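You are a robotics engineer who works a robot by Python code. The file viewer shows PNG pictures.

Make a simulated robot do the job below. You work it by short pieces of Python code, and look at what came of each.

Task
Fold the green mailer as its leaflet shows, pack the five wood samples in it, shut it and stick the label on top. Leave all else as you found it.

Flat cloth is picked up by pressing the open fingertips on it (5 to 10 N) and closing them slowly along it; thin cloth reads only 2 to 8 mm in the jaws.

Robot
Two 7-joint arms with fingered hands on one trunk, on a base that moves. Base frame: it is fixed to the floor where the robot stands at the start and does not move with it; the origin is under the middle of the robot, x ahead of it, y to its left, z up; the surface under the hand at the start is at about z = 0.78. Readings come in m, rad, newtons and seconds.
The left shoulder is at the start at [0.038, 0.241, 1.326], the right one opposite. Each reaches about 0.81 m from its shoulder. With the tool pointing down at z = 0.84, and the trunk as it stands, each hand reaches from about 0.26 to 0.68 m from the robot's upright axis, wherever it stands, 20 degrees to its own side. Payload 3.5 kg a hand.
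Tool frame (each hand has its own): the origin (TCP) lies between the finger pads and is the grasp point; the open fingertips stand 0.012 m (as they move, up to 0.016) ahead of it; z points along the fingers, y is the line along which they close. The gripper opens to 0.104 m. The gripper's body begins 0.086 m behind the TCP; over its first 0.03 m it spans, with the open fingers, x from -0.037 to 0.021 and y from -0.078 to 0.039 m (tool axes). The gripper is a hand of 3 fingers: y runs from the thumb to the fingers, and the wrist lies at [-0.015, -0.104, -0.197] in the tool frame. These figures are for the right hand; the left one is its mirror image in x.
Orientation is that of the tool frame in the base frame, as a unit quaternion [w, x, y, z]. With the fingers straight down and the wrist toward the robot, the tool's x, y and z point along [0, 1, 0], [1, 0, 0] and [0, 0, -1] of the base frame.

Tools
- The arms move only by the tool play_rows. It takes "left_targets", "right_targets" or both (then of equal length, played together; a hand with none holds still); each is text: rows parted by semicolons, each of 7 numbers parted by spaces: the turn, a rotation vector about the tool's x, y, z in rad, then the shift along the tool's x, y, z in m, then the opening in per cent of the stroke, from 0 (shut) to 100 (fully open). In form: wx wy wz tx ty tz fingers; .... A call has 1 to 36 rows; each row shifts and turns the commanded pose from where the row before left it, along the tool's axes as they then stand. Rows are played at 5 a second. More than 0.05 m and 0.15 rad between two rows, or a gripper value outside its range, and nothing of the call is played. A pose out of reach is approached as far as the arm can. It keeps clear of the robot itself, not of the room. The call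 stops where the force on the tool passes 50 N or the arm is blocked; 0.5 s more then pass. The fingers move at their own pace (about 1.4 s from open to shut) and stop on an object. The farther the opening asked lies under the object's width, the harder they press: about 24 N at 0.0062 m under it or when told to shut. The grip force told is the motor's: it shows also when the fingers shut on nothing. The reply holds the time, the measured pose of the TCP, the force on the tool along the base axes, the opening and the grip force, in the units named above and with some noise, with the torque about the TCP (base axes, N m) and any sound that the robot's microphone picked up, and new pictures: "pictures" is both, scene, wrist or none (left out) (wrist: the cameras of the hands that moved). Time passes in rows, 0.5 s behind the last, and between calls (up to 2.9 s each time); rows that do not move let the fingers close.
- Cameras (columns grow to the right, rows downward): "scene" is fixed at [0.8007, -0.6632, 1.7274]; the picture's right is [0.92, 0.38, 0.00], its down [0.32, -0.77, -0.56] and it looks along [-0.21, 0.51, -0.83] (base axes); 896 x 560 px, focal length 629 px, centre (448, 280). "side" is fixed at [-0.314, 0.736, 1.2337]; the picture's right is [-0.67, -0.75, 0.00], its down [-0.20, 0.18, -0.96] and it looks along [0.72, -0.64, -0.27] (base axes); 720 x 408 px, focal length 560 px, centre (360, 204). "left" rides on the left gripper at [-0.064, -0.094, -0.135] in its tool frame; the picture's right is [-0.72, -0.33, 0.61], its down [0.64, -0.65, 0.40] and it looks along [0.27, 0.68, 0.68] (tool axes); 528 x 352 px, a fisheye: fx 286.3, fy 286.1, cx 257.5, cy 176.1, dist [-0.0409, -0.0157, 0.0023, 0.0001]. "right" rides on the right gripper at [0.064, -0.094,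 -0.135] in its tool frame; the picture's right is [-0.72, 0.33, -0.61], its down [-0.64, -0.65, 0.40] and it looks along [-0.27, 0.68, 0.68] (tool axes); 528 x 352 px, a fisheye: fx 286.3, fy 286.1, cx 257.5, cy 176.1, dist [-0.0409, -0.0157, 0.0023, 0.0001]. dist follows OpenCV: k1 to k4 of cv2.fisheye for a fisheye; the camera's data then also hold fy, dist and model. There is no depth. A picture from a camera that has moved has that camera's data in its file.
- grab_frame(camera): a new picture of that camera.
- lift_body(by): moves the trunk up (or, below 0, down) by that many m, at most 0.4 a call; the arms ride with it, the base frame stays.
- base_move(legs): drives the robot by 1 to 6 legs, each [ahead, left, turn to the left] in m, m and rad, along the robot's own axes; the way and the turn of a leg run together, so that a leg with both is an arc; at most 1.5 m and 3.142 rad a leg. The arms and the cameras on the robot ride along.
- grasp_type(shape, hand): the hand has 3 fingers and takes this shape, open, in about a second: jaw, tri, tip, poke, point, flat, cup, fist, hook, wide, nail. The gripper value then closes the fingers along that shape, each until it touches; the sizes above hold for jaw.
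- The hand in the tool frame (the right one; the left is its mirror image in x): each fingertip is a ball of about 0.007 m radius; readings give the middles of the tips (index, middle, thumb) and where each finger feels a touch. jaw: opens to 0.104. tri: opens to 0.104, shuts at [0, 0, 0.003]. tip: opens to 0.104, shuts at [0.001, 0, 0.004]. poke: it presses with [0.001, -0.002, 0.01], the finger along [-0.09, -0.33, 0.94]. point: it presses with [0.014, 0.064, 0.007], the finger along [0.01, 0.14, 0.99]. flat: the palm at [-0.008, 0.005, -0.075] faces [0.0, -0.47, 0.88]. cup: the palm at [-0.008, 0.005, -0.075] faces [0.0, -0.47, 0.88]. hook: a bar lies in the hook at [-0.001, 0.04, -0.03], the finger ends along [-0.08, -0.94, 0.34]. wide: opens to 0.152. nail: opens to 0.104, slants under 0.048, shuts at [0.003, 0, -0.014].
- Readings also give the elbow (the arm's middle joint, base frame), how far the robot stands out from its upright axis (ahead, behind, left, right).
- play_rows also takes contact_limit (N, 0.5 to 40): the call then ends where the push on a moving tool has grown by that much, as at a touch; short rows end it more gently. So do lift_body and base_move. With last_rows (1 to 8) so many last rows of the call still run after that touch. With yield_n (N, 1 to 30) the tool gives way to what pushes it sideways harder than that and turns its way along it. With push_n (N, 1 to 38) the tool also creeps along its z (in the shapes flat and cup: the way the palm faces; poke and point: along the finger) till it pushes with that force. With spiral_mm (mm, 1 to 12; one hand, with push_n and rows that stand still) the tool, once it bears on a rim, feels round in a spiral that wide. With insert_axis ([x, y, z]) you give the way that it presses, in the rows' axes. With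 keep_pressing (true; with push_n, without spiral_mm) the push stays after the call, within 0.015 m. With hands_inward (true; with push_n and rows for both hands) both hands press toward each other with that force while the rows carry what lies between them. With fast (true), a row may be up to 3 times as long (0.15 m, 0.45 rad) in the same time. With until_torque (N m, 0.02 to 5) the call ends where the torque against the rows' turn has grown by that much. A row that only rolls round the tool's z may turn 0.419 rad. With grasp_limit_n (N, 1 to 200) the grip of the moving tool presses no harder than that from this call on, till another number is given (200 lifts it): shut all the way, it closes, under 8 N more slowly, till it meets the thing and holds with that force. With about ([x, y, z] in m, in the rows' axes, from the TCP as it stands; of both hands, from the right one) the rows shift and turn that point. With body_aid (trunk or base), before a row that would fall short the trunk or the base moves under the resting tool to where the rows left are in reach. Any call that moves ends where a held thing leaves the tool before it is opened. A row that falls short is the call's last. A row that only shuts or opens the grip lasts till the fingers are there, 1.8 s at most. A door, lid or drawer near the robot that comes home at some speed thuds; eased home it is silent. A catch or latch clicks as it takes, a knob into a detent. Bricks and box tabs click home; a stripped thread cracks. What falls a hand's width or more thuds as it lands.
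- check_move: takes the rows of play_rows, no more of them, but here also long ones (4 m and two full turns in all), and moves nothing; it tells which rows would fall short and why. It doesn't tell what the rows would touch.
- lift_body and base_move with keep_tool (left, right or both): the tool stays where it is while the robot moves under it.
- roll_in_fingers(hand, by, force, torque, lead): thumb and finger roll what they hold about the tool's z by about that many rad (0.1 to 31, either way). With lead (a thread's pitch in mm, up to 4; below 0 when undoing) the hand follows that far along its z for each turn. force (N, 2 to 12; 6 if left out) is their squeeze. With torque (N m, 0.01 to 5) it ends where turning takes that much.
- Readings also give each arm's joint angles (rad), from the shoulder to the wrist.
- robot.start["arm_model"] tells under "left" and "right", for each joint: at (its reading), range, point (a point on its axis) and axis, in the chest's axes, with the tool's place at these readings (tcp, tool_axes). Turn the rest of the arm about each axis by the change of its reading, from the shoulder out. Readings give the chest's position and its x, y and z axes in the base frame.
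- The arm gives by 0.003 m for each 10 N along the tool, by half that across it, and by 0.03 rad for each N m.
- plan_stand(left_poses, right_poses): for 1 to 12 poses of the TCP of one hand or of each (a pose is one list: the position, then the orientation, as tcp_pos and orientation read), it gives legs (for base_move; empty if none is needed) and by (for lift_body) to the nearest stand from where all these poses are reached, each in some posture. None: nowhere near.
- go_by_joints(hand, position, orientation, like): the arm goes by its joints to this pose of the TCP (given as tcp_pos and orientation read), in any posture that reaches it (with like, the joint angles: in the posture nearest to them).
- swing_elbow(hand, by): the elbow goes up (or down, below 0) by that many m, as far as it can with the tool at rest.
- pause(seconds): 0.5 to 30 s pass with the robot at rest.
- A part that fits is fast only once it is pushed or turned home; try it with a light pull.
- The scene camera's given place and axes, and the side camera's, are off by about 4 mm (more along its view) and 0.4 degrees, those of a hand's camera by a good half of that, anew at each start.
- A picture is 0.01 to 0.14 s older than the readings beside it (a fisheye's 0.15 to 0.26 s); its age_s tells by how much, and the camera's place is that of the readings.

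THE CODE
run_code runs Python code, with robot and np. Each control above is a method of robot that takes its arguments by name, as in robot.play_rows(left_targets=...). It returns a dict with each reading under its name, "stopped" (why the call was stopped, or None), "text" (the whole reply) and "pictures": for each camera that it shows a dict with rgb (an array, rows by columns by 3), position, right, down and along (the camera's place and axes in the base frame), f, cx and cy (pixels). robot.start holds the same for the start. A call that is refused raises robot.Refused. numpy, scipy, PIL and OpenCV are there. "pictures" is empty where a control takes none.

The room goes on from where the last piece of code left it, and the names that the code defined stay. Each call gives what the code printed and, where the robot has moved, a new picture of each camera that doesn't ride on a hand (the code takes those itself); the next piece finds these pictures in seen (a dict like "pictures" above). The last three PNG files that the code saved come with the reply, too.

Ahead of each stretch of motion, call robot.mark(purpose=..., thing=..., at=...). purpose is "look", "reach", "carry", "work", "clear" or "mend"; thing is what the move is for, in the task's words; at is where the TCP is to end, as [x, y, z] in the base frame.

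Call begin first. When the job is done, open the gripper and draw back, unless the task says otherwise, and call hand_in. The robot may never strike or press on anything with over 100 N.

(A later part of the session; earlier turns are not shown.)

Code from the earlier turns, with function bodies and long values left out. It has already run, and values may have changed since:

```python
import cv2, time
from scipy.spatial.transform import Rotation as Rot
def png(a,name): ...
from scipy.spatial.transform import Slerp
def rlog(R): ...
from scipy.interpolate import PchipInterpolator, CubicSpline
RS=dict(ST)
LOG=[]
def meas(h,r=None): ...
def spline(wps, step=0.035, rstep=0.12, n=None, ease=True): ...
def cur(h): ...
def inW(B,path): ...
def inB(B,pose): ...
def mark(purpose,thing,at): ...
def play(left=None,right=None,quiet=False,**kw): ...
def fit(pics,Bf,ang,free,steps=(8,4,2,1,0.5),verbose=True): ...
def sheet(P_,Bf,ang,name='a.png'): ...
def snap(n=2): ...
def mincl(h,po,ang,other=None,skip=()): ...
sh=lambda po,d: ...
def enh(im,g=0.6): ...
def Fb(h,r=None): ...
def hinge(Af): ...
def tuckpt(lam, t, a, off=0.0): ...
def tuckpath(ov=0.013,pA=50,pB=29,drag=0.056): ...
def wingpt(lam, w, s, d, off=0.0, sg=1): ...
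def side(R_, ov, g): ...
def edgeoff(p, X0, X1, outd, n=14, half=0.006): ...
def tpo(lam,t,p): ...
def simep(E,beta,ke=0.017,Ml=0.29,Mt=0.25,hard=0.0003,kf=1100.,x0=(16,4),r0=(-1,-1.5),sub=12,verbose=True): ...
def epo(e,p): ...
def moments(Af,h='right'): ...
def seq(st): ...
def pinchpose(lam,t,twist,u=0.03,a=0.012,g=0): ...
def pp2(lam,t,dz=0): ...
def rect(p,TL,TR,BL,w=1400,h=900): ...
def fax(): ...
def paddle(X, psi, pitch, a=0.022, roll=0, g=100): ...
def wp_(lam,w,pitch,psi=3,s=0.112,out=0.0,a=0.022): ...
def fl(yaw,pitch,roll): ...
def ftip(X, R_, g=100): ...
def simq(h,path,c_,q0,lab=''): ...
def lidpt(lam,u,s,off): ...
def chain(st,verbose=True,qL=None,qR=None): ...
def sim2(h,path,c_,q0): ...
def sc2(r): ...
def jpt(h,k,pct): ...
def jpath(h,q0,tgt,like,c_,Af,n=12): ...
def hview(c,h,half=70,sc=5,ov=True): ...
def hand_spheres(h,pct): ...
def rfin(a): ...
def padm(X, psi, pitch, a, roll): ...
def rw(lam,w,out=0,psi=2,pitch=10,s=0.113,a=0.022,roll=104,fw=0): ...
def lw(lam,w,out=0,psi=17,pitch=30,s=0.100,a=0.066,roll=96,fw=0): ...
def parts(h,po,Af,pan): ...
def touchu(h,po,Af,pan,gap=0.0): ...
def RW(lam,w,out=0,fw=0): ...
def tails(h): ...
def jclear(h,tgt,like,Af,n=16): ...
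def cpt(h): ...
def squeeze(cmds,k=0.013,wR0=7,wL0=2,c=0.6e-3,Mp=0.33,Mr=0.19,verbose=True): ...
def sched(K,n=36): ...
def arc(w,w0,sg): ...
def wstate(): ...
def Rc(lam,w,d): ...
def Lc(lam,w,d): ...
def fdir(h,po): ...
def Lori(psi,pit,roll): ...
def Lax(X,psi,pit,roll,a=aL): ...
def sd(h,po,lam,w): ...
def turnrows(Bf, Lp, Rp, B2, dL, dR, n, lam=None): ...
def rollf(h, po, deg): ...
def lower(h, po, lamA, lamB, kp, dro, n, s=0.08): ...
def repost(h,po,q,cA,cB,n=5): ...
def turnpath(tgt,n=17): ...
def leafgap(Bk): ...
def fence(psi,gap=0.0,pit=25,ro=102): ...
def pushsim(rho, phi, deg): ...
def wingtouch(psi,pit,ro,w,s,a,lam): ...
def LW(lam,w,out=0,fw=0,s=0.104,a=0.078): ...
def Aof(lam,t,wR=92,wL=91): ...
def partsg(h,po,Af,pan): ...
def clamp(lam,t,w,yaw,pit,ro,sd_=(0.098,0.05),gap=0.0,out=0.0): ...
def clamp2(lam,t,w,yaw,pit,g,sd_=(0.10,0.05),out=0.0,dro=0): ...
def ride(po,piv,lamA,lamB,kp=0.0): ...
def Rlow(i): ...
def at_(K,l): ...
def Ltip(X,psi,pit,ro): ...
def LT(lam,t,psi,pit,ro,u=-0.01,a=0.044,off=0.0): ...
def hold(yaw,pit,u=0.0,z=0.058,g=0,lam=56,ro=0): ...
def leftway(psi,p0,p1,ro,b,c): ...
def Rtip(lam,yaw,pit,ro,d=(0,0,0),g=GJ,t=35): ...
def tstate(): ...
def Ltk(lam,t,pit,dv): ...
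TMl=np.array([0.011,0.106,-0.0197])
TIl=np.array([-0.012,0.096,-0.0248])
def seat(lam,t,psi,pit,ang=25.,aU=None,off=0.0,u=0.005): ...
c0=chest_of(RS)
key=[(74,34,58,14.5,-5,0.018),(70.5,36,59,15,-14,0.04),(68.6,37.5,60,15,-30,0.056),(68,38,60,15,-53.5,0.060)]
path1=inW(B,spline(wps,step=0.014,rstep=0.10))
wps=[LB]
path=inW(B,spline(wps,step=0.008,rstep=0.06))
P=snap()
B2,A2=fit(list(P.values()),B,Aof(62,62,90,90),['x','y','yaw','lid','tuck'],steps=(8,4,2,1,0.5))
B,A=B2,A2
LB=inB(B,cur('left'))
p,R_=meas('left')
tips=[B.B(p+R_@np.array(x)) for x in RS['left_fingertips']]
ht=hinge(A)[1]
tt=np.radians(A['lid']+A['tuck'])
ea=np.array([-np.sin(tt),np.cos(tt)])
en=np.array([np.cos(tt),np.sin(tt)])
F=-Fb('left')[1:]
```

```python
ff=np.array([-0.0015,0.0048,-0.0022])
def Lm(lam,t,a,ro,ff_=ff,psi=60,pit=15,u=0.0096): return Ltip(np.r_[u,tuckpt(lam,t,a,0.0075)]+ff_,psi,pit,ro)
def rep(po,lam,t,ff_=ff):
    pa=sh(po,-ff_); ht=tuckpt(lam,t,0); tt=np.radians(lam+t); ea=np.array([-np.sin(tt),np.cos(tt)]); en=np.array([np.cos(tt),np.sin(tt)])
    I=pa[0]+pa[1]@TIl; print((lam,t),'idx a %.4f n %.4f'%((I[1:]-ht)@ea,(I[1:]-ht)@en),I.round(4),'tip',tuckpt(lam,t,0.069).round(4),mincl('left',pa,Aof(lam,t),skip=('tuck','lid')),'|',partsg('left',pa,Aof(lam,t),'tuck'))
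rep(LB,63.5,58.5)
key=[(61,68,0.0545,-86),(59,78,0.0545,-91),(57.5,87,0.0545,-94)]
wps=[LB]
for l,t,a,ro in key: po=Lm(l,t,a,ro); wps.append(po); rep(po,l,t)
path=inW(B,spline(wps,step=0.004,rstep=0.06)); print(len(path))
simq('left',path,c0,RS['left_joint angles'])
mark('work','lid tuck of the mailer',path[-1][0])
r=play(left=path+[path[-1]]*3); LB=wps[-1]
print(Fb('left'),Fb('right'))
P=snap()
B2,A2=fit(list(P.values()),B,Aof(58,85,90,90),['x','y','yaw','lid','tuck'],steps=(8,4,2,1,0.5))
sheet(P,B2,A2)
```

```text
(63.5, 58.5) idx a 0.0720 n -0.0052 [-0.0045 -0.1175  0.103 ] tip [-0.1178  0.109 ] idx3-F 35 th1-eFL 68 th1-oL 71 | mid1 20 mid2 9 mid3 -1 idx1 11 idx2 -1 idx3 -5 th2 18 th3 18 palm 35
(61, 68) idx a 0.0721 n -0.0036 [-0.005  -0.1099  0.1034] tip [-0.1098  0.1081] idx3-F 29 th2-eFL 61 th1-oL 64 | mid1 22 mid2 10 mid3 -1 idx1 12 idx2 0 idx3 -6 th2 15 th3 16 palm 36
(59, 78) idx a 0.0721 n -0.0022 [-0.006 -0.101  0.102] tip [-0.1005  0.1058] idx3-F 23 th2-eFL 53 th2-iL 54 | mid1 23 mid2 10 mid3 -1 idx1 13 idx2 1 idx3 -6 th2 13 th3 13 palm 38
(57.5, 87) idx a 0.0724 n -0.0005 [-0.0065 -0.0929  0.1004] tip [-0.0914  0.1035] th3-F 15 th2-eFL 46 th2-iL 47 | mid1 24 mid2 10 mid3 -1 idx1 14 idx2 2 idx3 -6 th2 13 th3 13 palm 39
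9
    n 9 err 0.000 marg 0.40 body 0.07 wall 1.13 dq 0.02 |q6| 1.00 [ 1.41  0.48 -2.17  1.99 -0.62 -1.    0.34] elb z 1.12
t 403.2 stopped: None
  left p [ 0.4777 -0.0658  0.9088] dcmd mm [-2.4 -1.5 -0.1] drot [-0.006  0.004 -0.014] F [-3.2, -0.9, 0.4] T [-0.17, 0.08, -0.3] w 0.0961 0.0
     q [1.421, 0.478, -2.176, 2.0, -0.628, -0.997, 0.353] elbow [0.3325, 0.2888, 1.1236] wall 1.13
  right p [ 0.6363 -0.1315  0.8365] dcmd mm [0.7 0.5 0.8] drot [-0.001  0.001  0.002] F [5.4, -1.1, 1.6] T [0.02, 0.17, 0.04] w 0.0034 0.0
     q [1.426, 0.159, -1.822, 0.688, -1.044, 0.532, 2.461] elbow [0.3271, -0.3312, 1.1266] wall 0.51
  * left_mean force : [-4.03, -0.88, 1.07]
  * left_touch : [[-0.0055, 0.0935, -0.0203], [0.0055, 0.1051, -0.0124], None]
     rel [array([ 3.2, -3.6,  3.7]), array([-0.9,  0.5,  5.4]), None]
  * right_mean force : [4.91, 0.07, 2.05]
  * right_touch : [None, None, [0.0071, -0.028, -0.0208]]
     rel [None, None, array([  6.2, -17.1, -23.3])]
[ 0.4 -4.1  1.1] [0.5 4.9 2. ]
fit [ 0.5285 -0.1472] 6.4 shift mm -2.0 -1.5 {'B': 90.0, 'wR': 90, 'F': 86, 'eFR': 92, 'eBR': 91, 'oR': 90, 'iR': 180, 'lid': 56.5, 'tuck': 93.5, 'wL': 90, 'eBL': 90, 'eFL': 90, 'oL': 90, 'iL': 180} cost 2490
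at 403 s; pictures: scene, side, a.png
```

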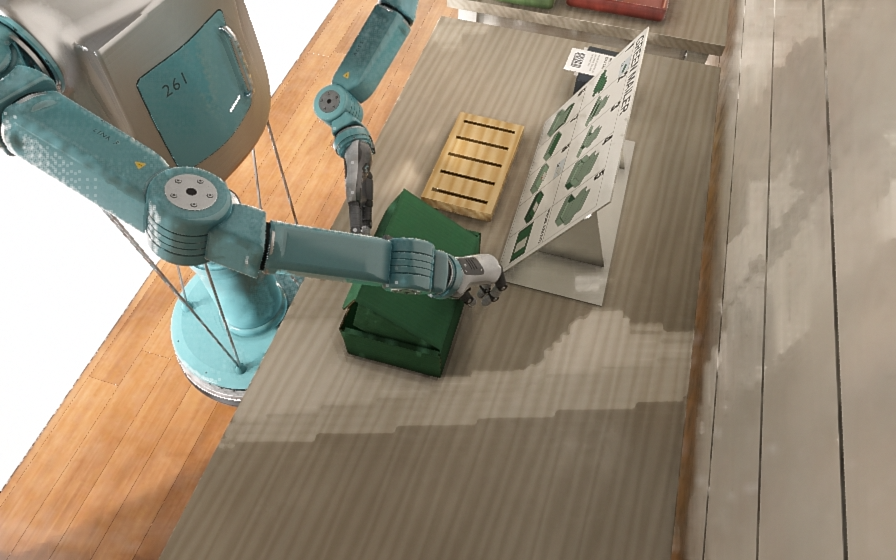

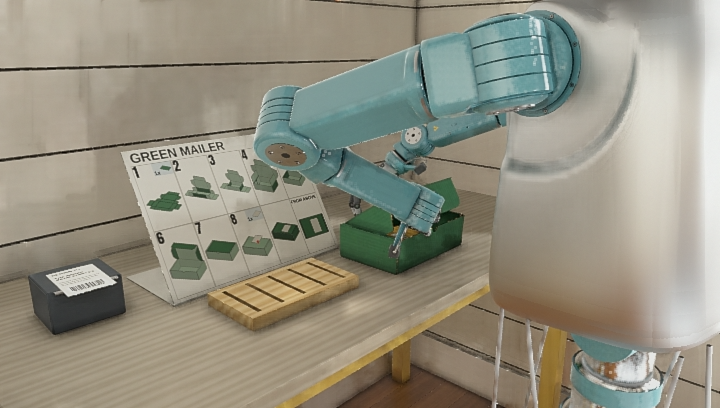

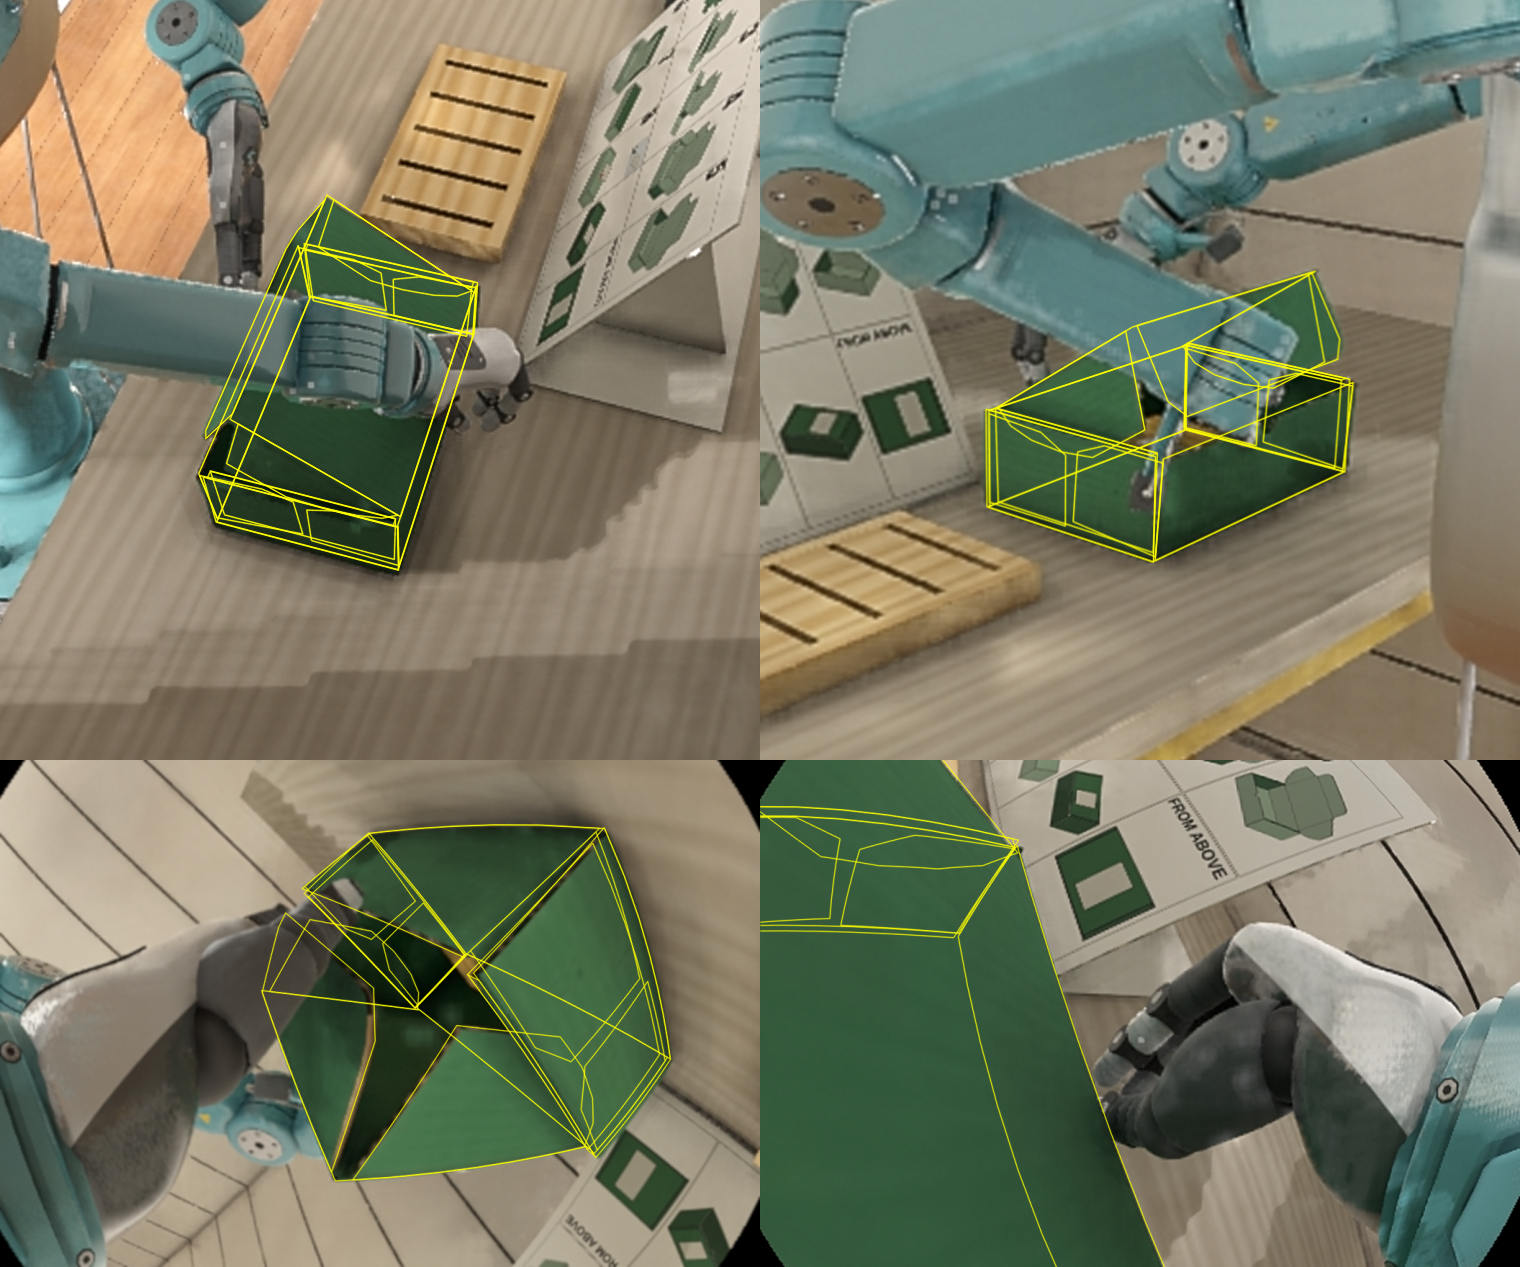

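```python
def tst(Bf,Af):
    p,R_=meas('left'); tips=[Bf.B(p+R_@np.array(x)) for x in RS['left_fingertips']]
    ht=hinge(Af)[1]; tt=np.radians(Af['lid']+Af['tuck']+Af['B']-90); ea=np.array([-np.sin(tt),np.cos(tt)]); en=np.array([np.cos(tt),np.sin(tt)])
    for x in tips: print('tip',x.round(4),'a %.4f n %.4f'%((x[1:]-ht)@ea,(x[1:]-ht)@en))
    for x in RS.get('left_touch',[]):
        if x is not None: x=Bf.B(p+R_@np.array(x)); print('touch',x.round(4),'a %.4f n %.4f'%((x[1:]-ht)@ea,(x[1:]-ht)@en))
    F=-Fb('left')[1:]; print('N %.2f T %.2f'%(-F@en,F@ea),'tuck tip',(ht+0.069*ea).round(4), RS['left_fingertips'])
tst(B2,A2); tst(B,A2)
print(inB(B2,cur('left'))[0]+inB(B2,cur('left'))[1]@TMl)
for k in ['scene','side','left']:
    b,a=fit([P[k]],B2,A2,['lid','tuck','F'],steps=(2,1,0.5))
b,a=fit(list(P.values()),B2,A2,['x','y','yaw','lid','tuck','F','B','rock'],steps=(2,1,0.5))
png(np.concatenate([cv2.resize(enh(P['left']['rgb'])[30:300,120:450],None,fx=3,fy=3,interpolation=cv2.INTER_CUBIC),cv2.resize(enh(P['side']['rgb'])[165:285,325:475],(1012,810),interpolation=cv2.INTER_CUBIC)],1),'b.png')
png(cv2.resize(enh(P['scene']['rgb'])[175:395,310:510],None,fx=5,fy=5,interpolation=cv2.INTER_CUBIC),'c.png')
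```

```text
tip [-0.0029 -0.0898  0.1016] a 0.0722 n 0.0045
tip [ 0.0094 -0.0846  0.1137] a 0.0592 n 0.0060
tip [-0.0536 -0.1041  0.084 ] a 0.0946 n 0.0080
touch [-0.0047 -0.0851  0.1051] a 0.0669 n 0.0021
touch [ 0.0108 -0.0796  0.112 ] a 0.0581 n 0.0008
N 4.10 T -1.10 tuck tip [-0.0843  0.1022] [[-0.0087, 0.0971, -0.024], [0.0064, 0.1046, -0.0178], [-0.0396, 0.0571, -0.047]]
tip [-0.0052 -0.0913  0.1016] a 0.0729 n 0.0058
tip [ 0.0071 -0.0862  0.1137] a 0.0599 n 0.0074
tip [-0.056  -0.1054  0.084 ] a 0.0953 n 0.0091
touch [-0.007  -0.0866  0.1051] a 0.0676 n 0.0034
touch [ 0.0086 -0.0812  0.112 ] a 0.0589 n 0.0022
N 4.10 T -1.10 tuck tip [-0.0843  0.1022] [[-0.0087, 0.0971, -0.024], [0.0064, 0.1046, -0.0178], [-0.0396, 0.0571, -0.047]]
[ 0.0107 -0.0825  0.1173]
fit [ 0.5285 -0.1472] 6.4 shift mm 0.0 0.0 {'B': 90.0, 'wR': 90, 'F': 88.5, 'eFR': 92, 'eBR': 91, 'oR': 90, 'iR': 180, 'lid': 58.5, 'tuck': 92.0, 'wL': 90, 'eBL': 90, 'eFL': 90, 'oL': 90, 'iL': 180} cost 723
fit [ 0.5285 -0.1472] 6.4 shift mm 0.0 0.0 {'B': 90.0, 'wR': 90, 'F': 85, 'eFR': 92, 'eBR': 91, 'oR': 90, 'iR': 180, 'lid': 56.0, 'tuck': 91.0, 'wL': 90, 'eBL': 90, 'eFL': 90, 'oL': 90, 'iL': 180} cost 157
fit [ 0.5285 -0.1472] 6.4 shift mm 0.0 0.0 {'B': 90.0, 'wR': 90, 'F': 88, 'eFR': 92, 'eBR': 91, 'oR': 90, 'iR': 180, 'lid': 56.5, 'tuck': 93.5, 'wL': 90, 'eBL': 90, 'eFL': 90, 'oL': 90, 'iL': 180} cost 964
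fit [ 0.5286 -0.1482] 6.0 shift mm 1.0 0.0 {'B': 90.5, 'wR': 90, 'F': 89, 'eFR': 92, 'eBR': 91, 'oR': 90, 'iR': 180, 'lid': 56.0, 'tuck': 94.0, 'wL': 90, 'eBL': 90, 'eFL': 90, 'oL': 90, 'iL': 180} cost 2330
at 403 s; pictures: c.png
```

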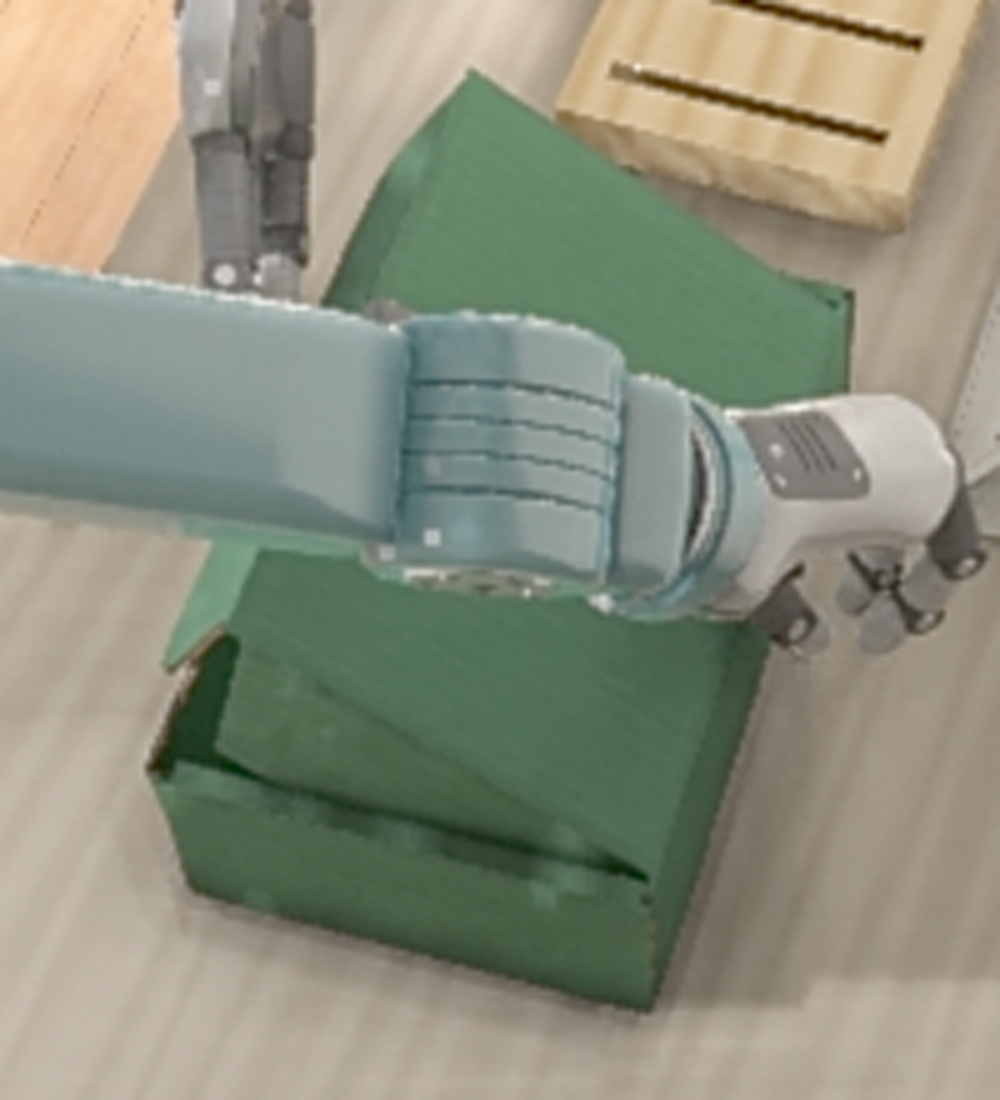

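```python
g=robot.grab_frame(camera='left'); print({k:v for k,v in g.items() if k.startswith('left')})
for L in LOG[-4:]: print(L.get('left_fingertips'),L.get('left_grip_width'),L.get('left_gripper_force'))
print(RS['text'])
png(np.concatenate([cv2.resize(enh(P['left']['rgb'])[30:300,120:450],(990,810),interpolation=cv2.INTER_CUBIC),cv2.resize(enh(P['side']['rgb'])[165:285,325:475],(1012,810),interpolation=cv2.INTER_CUBIC)],1),'b.png')
```

```text
{}
[[-0.0126, 0.0957, -0.0248], [0.0116, 0.1062, -0.0195], [-0.0396, 0.0571, -0.047]] 0.0959 0.0
[[-0.0122, 0.0958, -0.0234], [0.0111, 0.1069, -0.0202], [-0.0396, 0.0571, -0.047]] 0.0 0.1
[[-0.0122, 0.0958, -0.0234], [0.0121, 0.1069, -0.0206], [-0.0396, 0.0571, -0.047]] 0.0 0.1
[[-0.0087, 0.0971, -0.024], [0.0064, 0.1046, -0.0178], [-0.0396, 0.0571, -0.047]] 0.0961 0.0
clock: 403.2
left_tcp_pos: [0.4777, -0.0658, 0.9088]
left_orientation: [-0.037, 0.74, -0.132, 0.658]
left_wrist_force: [-3.2, -0.9, 0.4]
left_mean force: [-4.03, -0.88, 1.07]
left_torque: [-0.17, 0.08, -0.3]
left_grip_width: 0.0961
left_gripper_force: 0.0
left_shape: flat
left_fingertips: [[-0.0087, 0.0971, -0.024], [0.0064, 0.1046, -0.0178], [-0.0396, 0.0571, -0.047]]
left_touch: [[-0.0055, 0.0935, -0.0203], [0.0055, 0.1051, -0.0124], -]
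left_joint angles: [1.421, 0.478, -2.176, 2.0, -0.628, -0.997, 0.353]
left_elbow: [0.3325, 0.2888, 1.1236]
right_tcp_pos: [0.6363, -0.1315, 0.8365]
right_orientation: [0.015, 0.352, 0.935, 0.04]
right_wrist_force: [5.4, -1.1, 1.6]
right_mean force: [4.91, 0.07, 2.05]
right_torque: [0.02, 0.17, 0.04]
right_grip_width: 0.0034
right_gripper_force: 0.0
right_shape: jaw
right_fingertips: [[0.0061, 0.0085, 0.0048], [-0.0118, 0.0084, 0.0037], [0.0009, -0.0109, 0.0025]]
right_touch: [-, -, [0.0071, -0.028, -0.0208]]
right_joint angles: [1.426, 0.159, -1.822, 0.688, -1.044, 0.532, 2.461]
right_elbow: [0.3271, -0.3312, 1.1266]
left joints allow a turn about the tool's z of: [2.793, -3.142]
trunk travel left (down, up): [-0.311, 0.444]
robot x, y, heading: [-0.0115, -0.0482, -0.05]
stands out: [0.695, 0.24, 0.429, 0.332]
chest position: [0.0301, -0.0547, 1.2168]
chest axes: [[0.9915, -0.0524, -0.1189], [0.0528, 0.9986, 0.0], [0.1187, -0.0063, 0.9929]]
at 403 s; pictures: none, as the robot has not moved
```

```python
for L in LOG[-14:]: print(L.get('clock'),L.get('robot x, y, heading'),L.get('chest position'),L.get('left_grip_width'))
B,A=B2,A2
LB=inB(B,cur('left')); RB=inB(B,cur('right'))
ff2=np.array([0.0,0.0035,-0.0005])
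key=[(57,97.5,0.057,-80),(58.5,101,0.054,-60),(60.5,103,0.0515,-42)]
wps=[LB]; print(LB[0]+LB[1]@TMl)
for l,t,a,ro in key: po=Lm(l,t,a,ro,ff2); wps.append(po); rep(po,l,t,ff2); print('   ',po[0]+po[1]@TMl)
for l,t,a,ro in [(63,103,0.051,-36),(66,101,0.050,-30),(68,100,0.049,-25)]: po=Lm(l,t,a,ro,ff2); rep(po,l,t,ff2); print('   ',po[0]+po[1]@TMl)
```

```text
364.5 [-0.0115, -0.0482, -0.05] [0.0304, -0.0558, 1.2164] 0.0
368.3 [-0.0115, -0.0482, -0.05] [0.0304, -0.0555, 1.2161] 0.0
372.6 [-0.0115, -0.0482, -0.05] [0.0303, -0.0554, 1.2161] 0.0961
373.6 [-0.0115, -0.0482, -0.05] [0.0304, -0.0554, 1.2161] 0.0961
376.7 [-0.0115, -0.0482, -0.05] [0.0303, -0.0556, 1.216] 0.0961
378.0 [-0.0115, -0.0482, -0.05] [0.0302, -0.0555, 1.2165] 0.0003
380.6 [-0.0115, -0.0482, -0.05] [0.0304, -0.0555, 1.2162] 0.0959
382.9 [-0.0115, -0.0483, -0.05] [0.0302, -0.0558, 1.2165] 0.0959
387.9 [-0.0115, -0.0482, -0.05] [0.0302, -0.0553, 1.216] 0.0959
391.8 [-0.0115, -0.0482, -0.05] [0.0308, -0.0548, 1.2168] 0.0959
393.8 [-0.0115, -0.0482, -0.05] [0.0304, -0.0549, 1.217] 0.0959
396.9 [-0.0115, -0.0482, -0.05] [0.0308, -0.0548, 1.2169] 0.0
400.2 [-0.0115, -0.0482, -0.05] [0.0306, -0.0548, 1.2172] 0.0
403.2 [-0.0115, -0.0482, -0.05] [0.0301, -0.0547, 1.2168] 0.0961
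[ 0.0107 -0.0825  0.1173]
(57, 97.5) idx a 0.0786 n 0.0070 [-0.0038 -0.0907  0.0929] tip [-0.0803  0.0985] idx3-F 10 th1-eFL 41 th1-oL 43 | mid1 24 mid2 10 mid3 -1 idx1 22 idx2 10 idx3 2 th2 28 th3 29 palm 45
    [ 0.0099 -0.0782  0.112 ]
(58.5, 101) idx a 0.0763 n 0.0156 [ 0.0005 -0.0941  0.0914] tip [-0.0769  0.0927] idx3-F 10 th1-eFL 45 th1-oL 46 | mid1 23 mid2 10 mid3 -1 idx1 29 idx2 18 idx3 8 th2 42 th3 42 palm 47
    [ 0.0099 -0.075   0.1088]
(60.5, 103) idx a 0.0711 n 0.0229 [ 0.0045 -0.0976  0.0911] tip [-0.0751  0.0866] idx3-F 11 th1-eFL 49 th1-oL 51 | mid1 23 mid2 10 mid3 -1 idx1 36 idx2 24 idx3 14 th2 54 th3 52 palm 45
    [ 0.0099 -0.0736  0.1049]
(63, 103) idx a 0.0687 n 0.0254 [ 0.0057 -0.0999  0.0863] tip [-0.0754  0.0798] idx3-F 10 th1-eFL 50 palm-oL 52 | mid1 23 mid2 10 mid3 -1 idx1 38 idx2 27 idx3 17 th2 59 th3 56 palm 44
    [ 0.0099 -0.0746  0.0985]
(66, 101) idx a 0.0659 n 0.0272 [ 0.0069 -0.1034  0.0814] tip [-0.0777  0.0723] mid3-F 8 palm-eFL 49 palm-oL 51 | mid1 22 mid2 10 mid3 -1 idx1 40 idx2 28 idx3 18 th2 62 th3 59 palm 44
    [ 0.0099 -0.077   0.0918]
(68, 100) idx a 0.0631 n 0.0286 [ 0.0079 -0.1053  0.0787] tip [-0.0786  0.067 ] mid3-F 3 palm-eFL 48 palm-oL 50 | mid1 22 mid2 10 mid3 -1 idx1 41 idx2 30 idx3 20 th2 65 th3 61 palm 43
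    [ 0.0099 -0.0781  0.0875]
at 403 s; pictures: none, as the robot has not moved
```

```python
path=inW(B,spline(wps,step=0.004,rstep=0.10)); print(len(path))
# keep the fingertip on a smooth line while the hand rolls about it
T0=[w[0]+w[1]@TMl for w in wps]; ros=[-94,-80,-60,-42]; s=np.abs(np.array(ros)+94.)
fp=PchipInterpolator(s,np.array(T0)); n=11; tt_=np.linspace(0,1,n+1)[1:]; tt_=tt_-0.3*np.sin(2*np.pi*tt_)/(2*np.pi)
R0=wps[0][1]; R1=wps[-1][1]; sl=Slerp([0,1],Rot.from_matrix([R0,R1]))
pb=[(fp(x*s[-1])-sl(x).as_matrix()@TMl,sl(x).as_matrix(),100) for x in np.clip(tt_,0,1)]
path=inW(B,pb)
simq('left',path,c0,RS['left_joint angles'])
mark('work','lid tuck of the mailer',path[-1][0])
r=play(left=path+[path[-1]]*3); LB=pb[-1]
print(Fb('left'),Fb('right'))
P=snap()
B2,A2=fit(list(P.values()),B,dict(Aof(60,102,90,90),F=88),['x','y','yaw','lid','tuck','F'],steps=(8,4,2,1,0.5))
tst(B2,A2)
sheet(P,B2,A2)
```

```text
27
    n 11 err 0.000 marg 0.40 body 0.09 wall 1.13 dq 0.07 |q6| 0.76 [ 1.18  0.55 -1.94  1.91 -0.52 -0.76  0.98] elb z 1.07
t 406.7 stopped: None
  left p [ 0.4484 -0.0721  0.8332] dcmd mm [-0.5 -1.2  1.4] drot [-0.005 -0.004 -0.01 ] F [-2.0, -0.7, 1.0] T [-0.03, -0.14, -0.23] w 0.0001 0.1
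     q [1.176, 0.557, -1.939, 1.909, -0.532, -0.747, 0.976] elbow [0.2997, 0.3088, 1.0715] wall 1.15
  right p [ 0.6358 -0.1314  0.8362] dcmd mm [0.2 0.6 0.5] drot [-0.001  0.001  0.002] F [3.0, -0.9, 2.1] T [-0.04, 0.08, 0.03] w 0.0031 0.0
     q [1.429, 0.162, -1.827, 0.696, -1.047, 0.529, 2.47] elbow [0.3282, -0.3337, 1.1309] wall 0.51
  * left_mean force : [-2.52, -0.71, 1.62]
  * left_touch : [None, [0.0134, 0.1056, -0.0154], None]
     rel [None, array([3.9, 0.3, 5.1]), None]
  * right_mean force : [3.01, -0.16, 2.2]
  * right_touch : [None, None, [0.0065, -0.0273, -0.0218]]
     rel [None, None, array([  7. , -17.3, -24.5])]
[ 0.4 -2.6  1.6] [0.5 3.  2.2]
fit [ 0.5286 -0.1497] 6.5 shift mm 2.5 -0.25 {'B': 90.0, 'wR': 90, 'F': 88.5, 'eFR': 92, 'eBR': 91, 'oR': 90, 'iR': 180, 'lid': 59.0, 'tuck': 102, 'wL': 90, 'eBL': 90, 'eFL': 90, 'oL': 90, 'iL': 180} cost 1670
tip [ 0.0008 -0.0916  0.0902] a 0.0748 n 0.0146
tip [ 0.0076 -0.0767  0.1061] a 0.0549 n 0.0057
tip [-0.0334 -0.1312  0.0781] a 0.0992 n 0.0481
touch [ 0.0082 -0.0704  0.1052] a 0.0538 n -0.0006
N 2.98 T 0.67 tuck tip [-0.0759  0.091 ] [[-0.0102, 0.0938, -0.021], [0.0095, 0.1053, -0.0205], [-0.0396, 0.0571, -0.047]]
at 407 s; pictures: scene, side, a.png
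```

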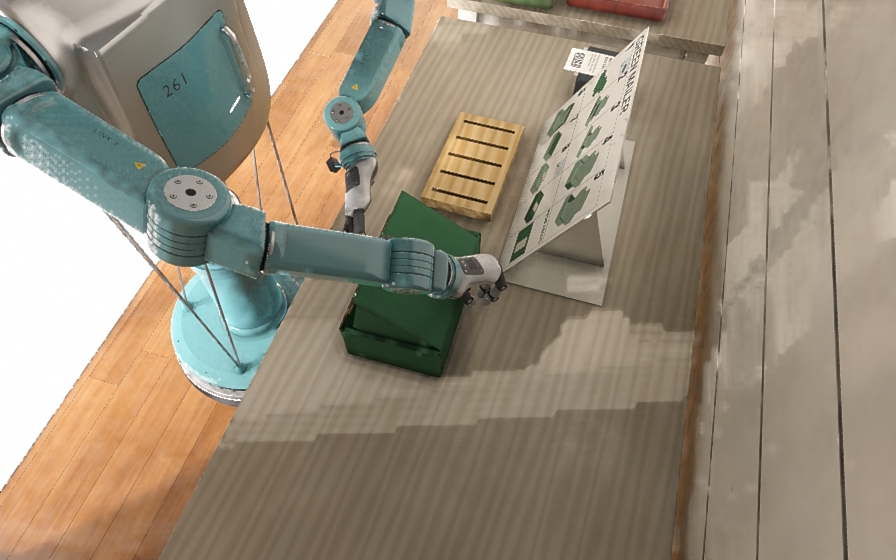

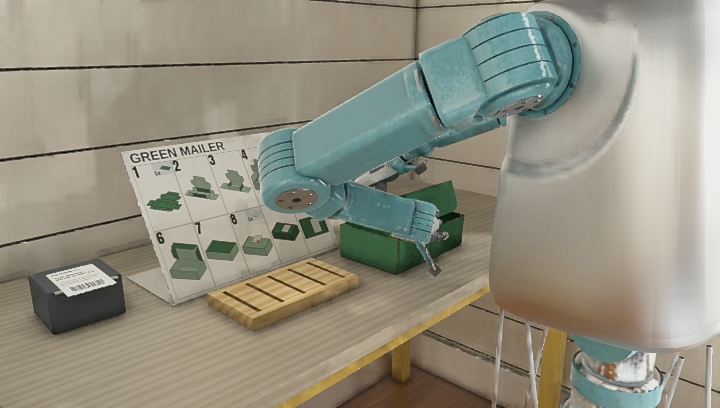

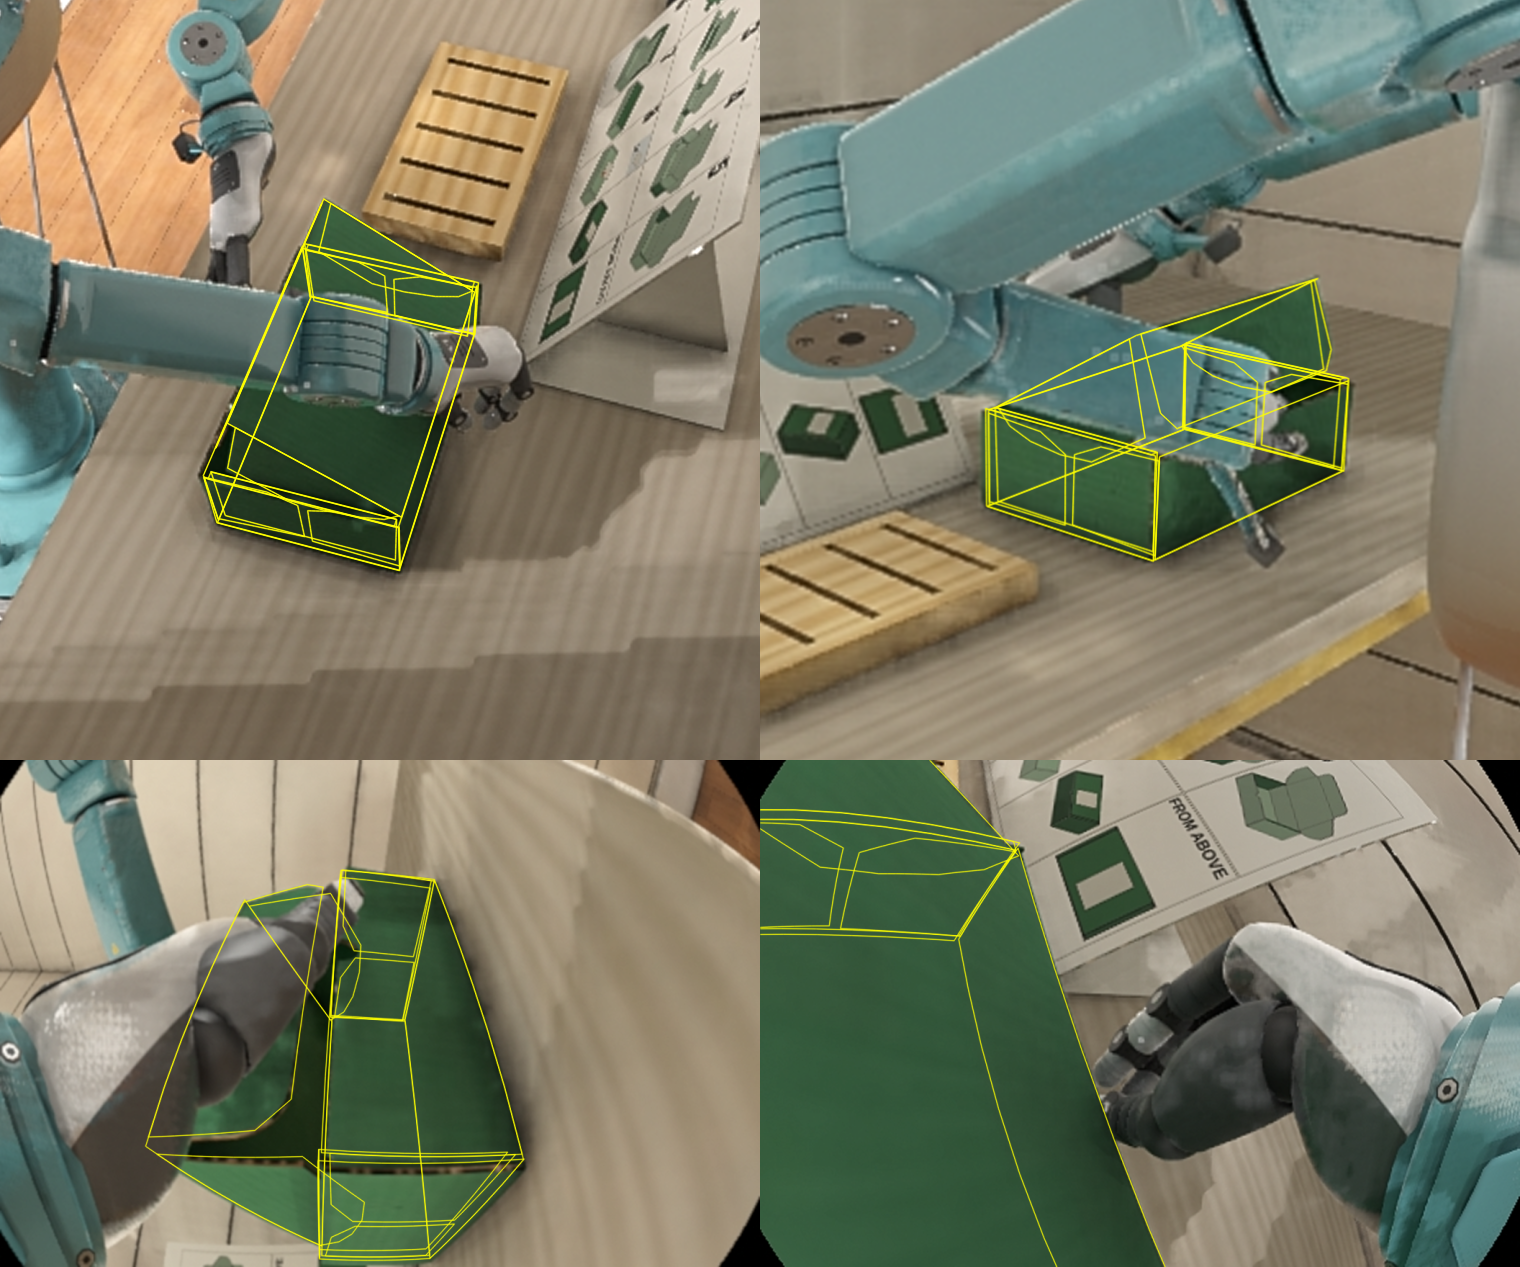

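```python
B,A=B2,A2
LB=inB(B,cur('left')); RB=inB(B,cur('right'))
T0=LB[0]+LB[1]@TMl; d0=T0-np.r_[T0[0],tuckpt(59,102,0.0549,0.0057)]; print(T0,d0)
key=[(62.5,102.5,0.0535,-31),(65,101.5,0.0525,-22),(67,100.5,0.0515,-14)]
wps=[LB]
for l,t,a,ro in key:
    X=np.r_[T0[0]-0.002*(l-59)/8,tuckpt(l,t,a,0.0057)]; po=Ltip(X+d0+[0,0,-0.0005],60,15,ro); wps.append(po); pa=Ltip(X,60,15,ro)
    print(l,t,X.round(4),'idx',(pa[0]+pa[1]@np.array([-0.0102,0.0938,-0.021])).round(4),tuckpt(l,t,0.069).round(4),mincl('left',pa,dict(Aof(l,t),F=87),skip=('tuck','lid')))
def tippath(wps,TP,n,ease=0.3):
    T=np.array([w[0]+w[1]@TP for w in wps]); s=np.r_[0,np.cumsum([max(np.linalg.norm(T[i+1]-T[i])/0.005,np.linalg.norm(rlog(wps[i+1][1]@wps[i][1].T))/0.1,1e-3) for i in range(len(wps)-1)])]
    fp=PchipInterpolator(s,T); sl=Slerp(s,Rot.from_matrix([w[1] for w in wps])); x=np.linspace(0,1,n+1)[1:]; x=np.clip((x-ease*np.sin(2*np.pi*x)/(2*np.pi))*s[-1],0,s[-1])
    return [(fp(y)-sl(y).as_matrix()@TP,sl(y).as_matrix(),float(np.interp(y,s,[w[2] for w in wps]))) for y in x]
pb=tippath(wps,TMl,7); path=inW(B,pb)
simq('left',path,c0,RS['left_joint angles'])
mark('work','lid tuck of the mailer',path[-1][0])
r=play(left=path+[path[-1]]*3); LB=pb[-1]
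print(Fb('left'),Fb('right'))
P=snap()
B2,A2=fit(list(P.values()),B,dict(Aof(66,100,90,90),F=88),['x','y','yaw','lid','tuck','F'],steps=(4,2,1,0.5))
tst(B2,A2)
sheet(P,B2,A2)
```

```text
[ 0.0073 -0.0733  0.1049] [ 0.      0.0034 -0.0013]
62.5 102.5 [ 0.0064 -0.0774  0.0978] idx [ 0.0019 -0.0966  0.0836] [-0.0759  0.0813] idx3-F 11 palm-eFL 50 palm-oL 51
65 101.5 [ 0.0058 -0.0788  0.0922] idx [ 0.0031 -0.0999  0.0804] [-0.0771  0.0749] mid3-F 8 palm-eFL 49 palm-oL 49
67 100.5 [ 0.0053 -0.0799  0.088 ] idx [ 0.0041 -0.1023  0.0785] [-0.0782  0.0697] mid3-F 3 palm-eFL 48 palm-oL 49
    n 7 err 0.000 marg 0.61 body 0.09 wall 1.15 dq 0.06 |q6| 0.62 [ 1.    0.57 -1.8   1.85 -0.51 -0.62  1.3 ] elb z 1.04
t 409.0 stopped: None
  left p [ 0.4099 -0.0902  0.7977] dcmd mm [-1.5 -0.2 -0.8] drot [-0.004 -0.007 -0.011] F [-3.3, -0.8, 0.6] T [0.03, -0.17, -0.28] w 0.0001 0.0
     q [0.993, 0.571, -1.791, 1.855, -0.515, -0.607, 1.297] elbow [0.2741, 0.3144, 1.0382] wall 1.16
  right p [ 0.6358 -0.1313  0.8362] dcmd mm [0.2 0.7 0.5] drot [-0.001  0.001  0.002] F [2.7, -0.3, 2.3] T [-0.02, 0.11, 0.09] w 0.0031 0.1
     q [1.429, 0.162, -1.827, 0.698, -1.047, 0.529, 2.47] elbow [0.3282, -0.3337, 1.1309] wall 0.51
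  * left_mean force : [-2.11, -1.16, 1.52]
  * left_touch : [None, [0.015, 0.1085, -0.0164], None]
     rel [None, array([4.4, 3.6, 2.5]), None]
  * right_mean force : [2.75, -0.01, 1.92]
  * right_touch : [None, None, [0.0069, -0.028, -0.0217]]
     rel [None, None, array([  7.4, -18. , -24.4])]
[ 0.9 -2.2  1.5] [0.3 2.7 1.9]
fit [ 0.5292 -0.1506] 6.1 shift mm 1.0 0.5 {'B': 90.0, 'wR': 90, 'F': 89.5, 'eFR': 92, 'eBR': 91, 'oR': 90, 'iR': 180, 'lid': 67.0, 'tuck': 105, 'wL': 90, 'eBL': 90, 'eFL': 90, 'oL': 90, 'iL': 180} cost 1447
tip [ 0.0037 -0.1022  0.0763] a 0.0655 n 0.0301
tip [ 0.0048 -0.08    0.0845] a 0.0543 n 0.0093
tip [-0.0231 -0.1487  0.0749] a 0.0734 n 0.0760
touch [ 0.0068 -0.0741  0.085 ] a 0.0530 n 0.0036
N 2.39 T 1.18 tuck tip [-0.0728  0.0687] [[-0.0102, 0.0938, -0.021], [0.0106, 0.1049, -0.0189], [-0.0396, 0.0571, -0.047]]
at 409 s; pictures: scene, side, a.png
```

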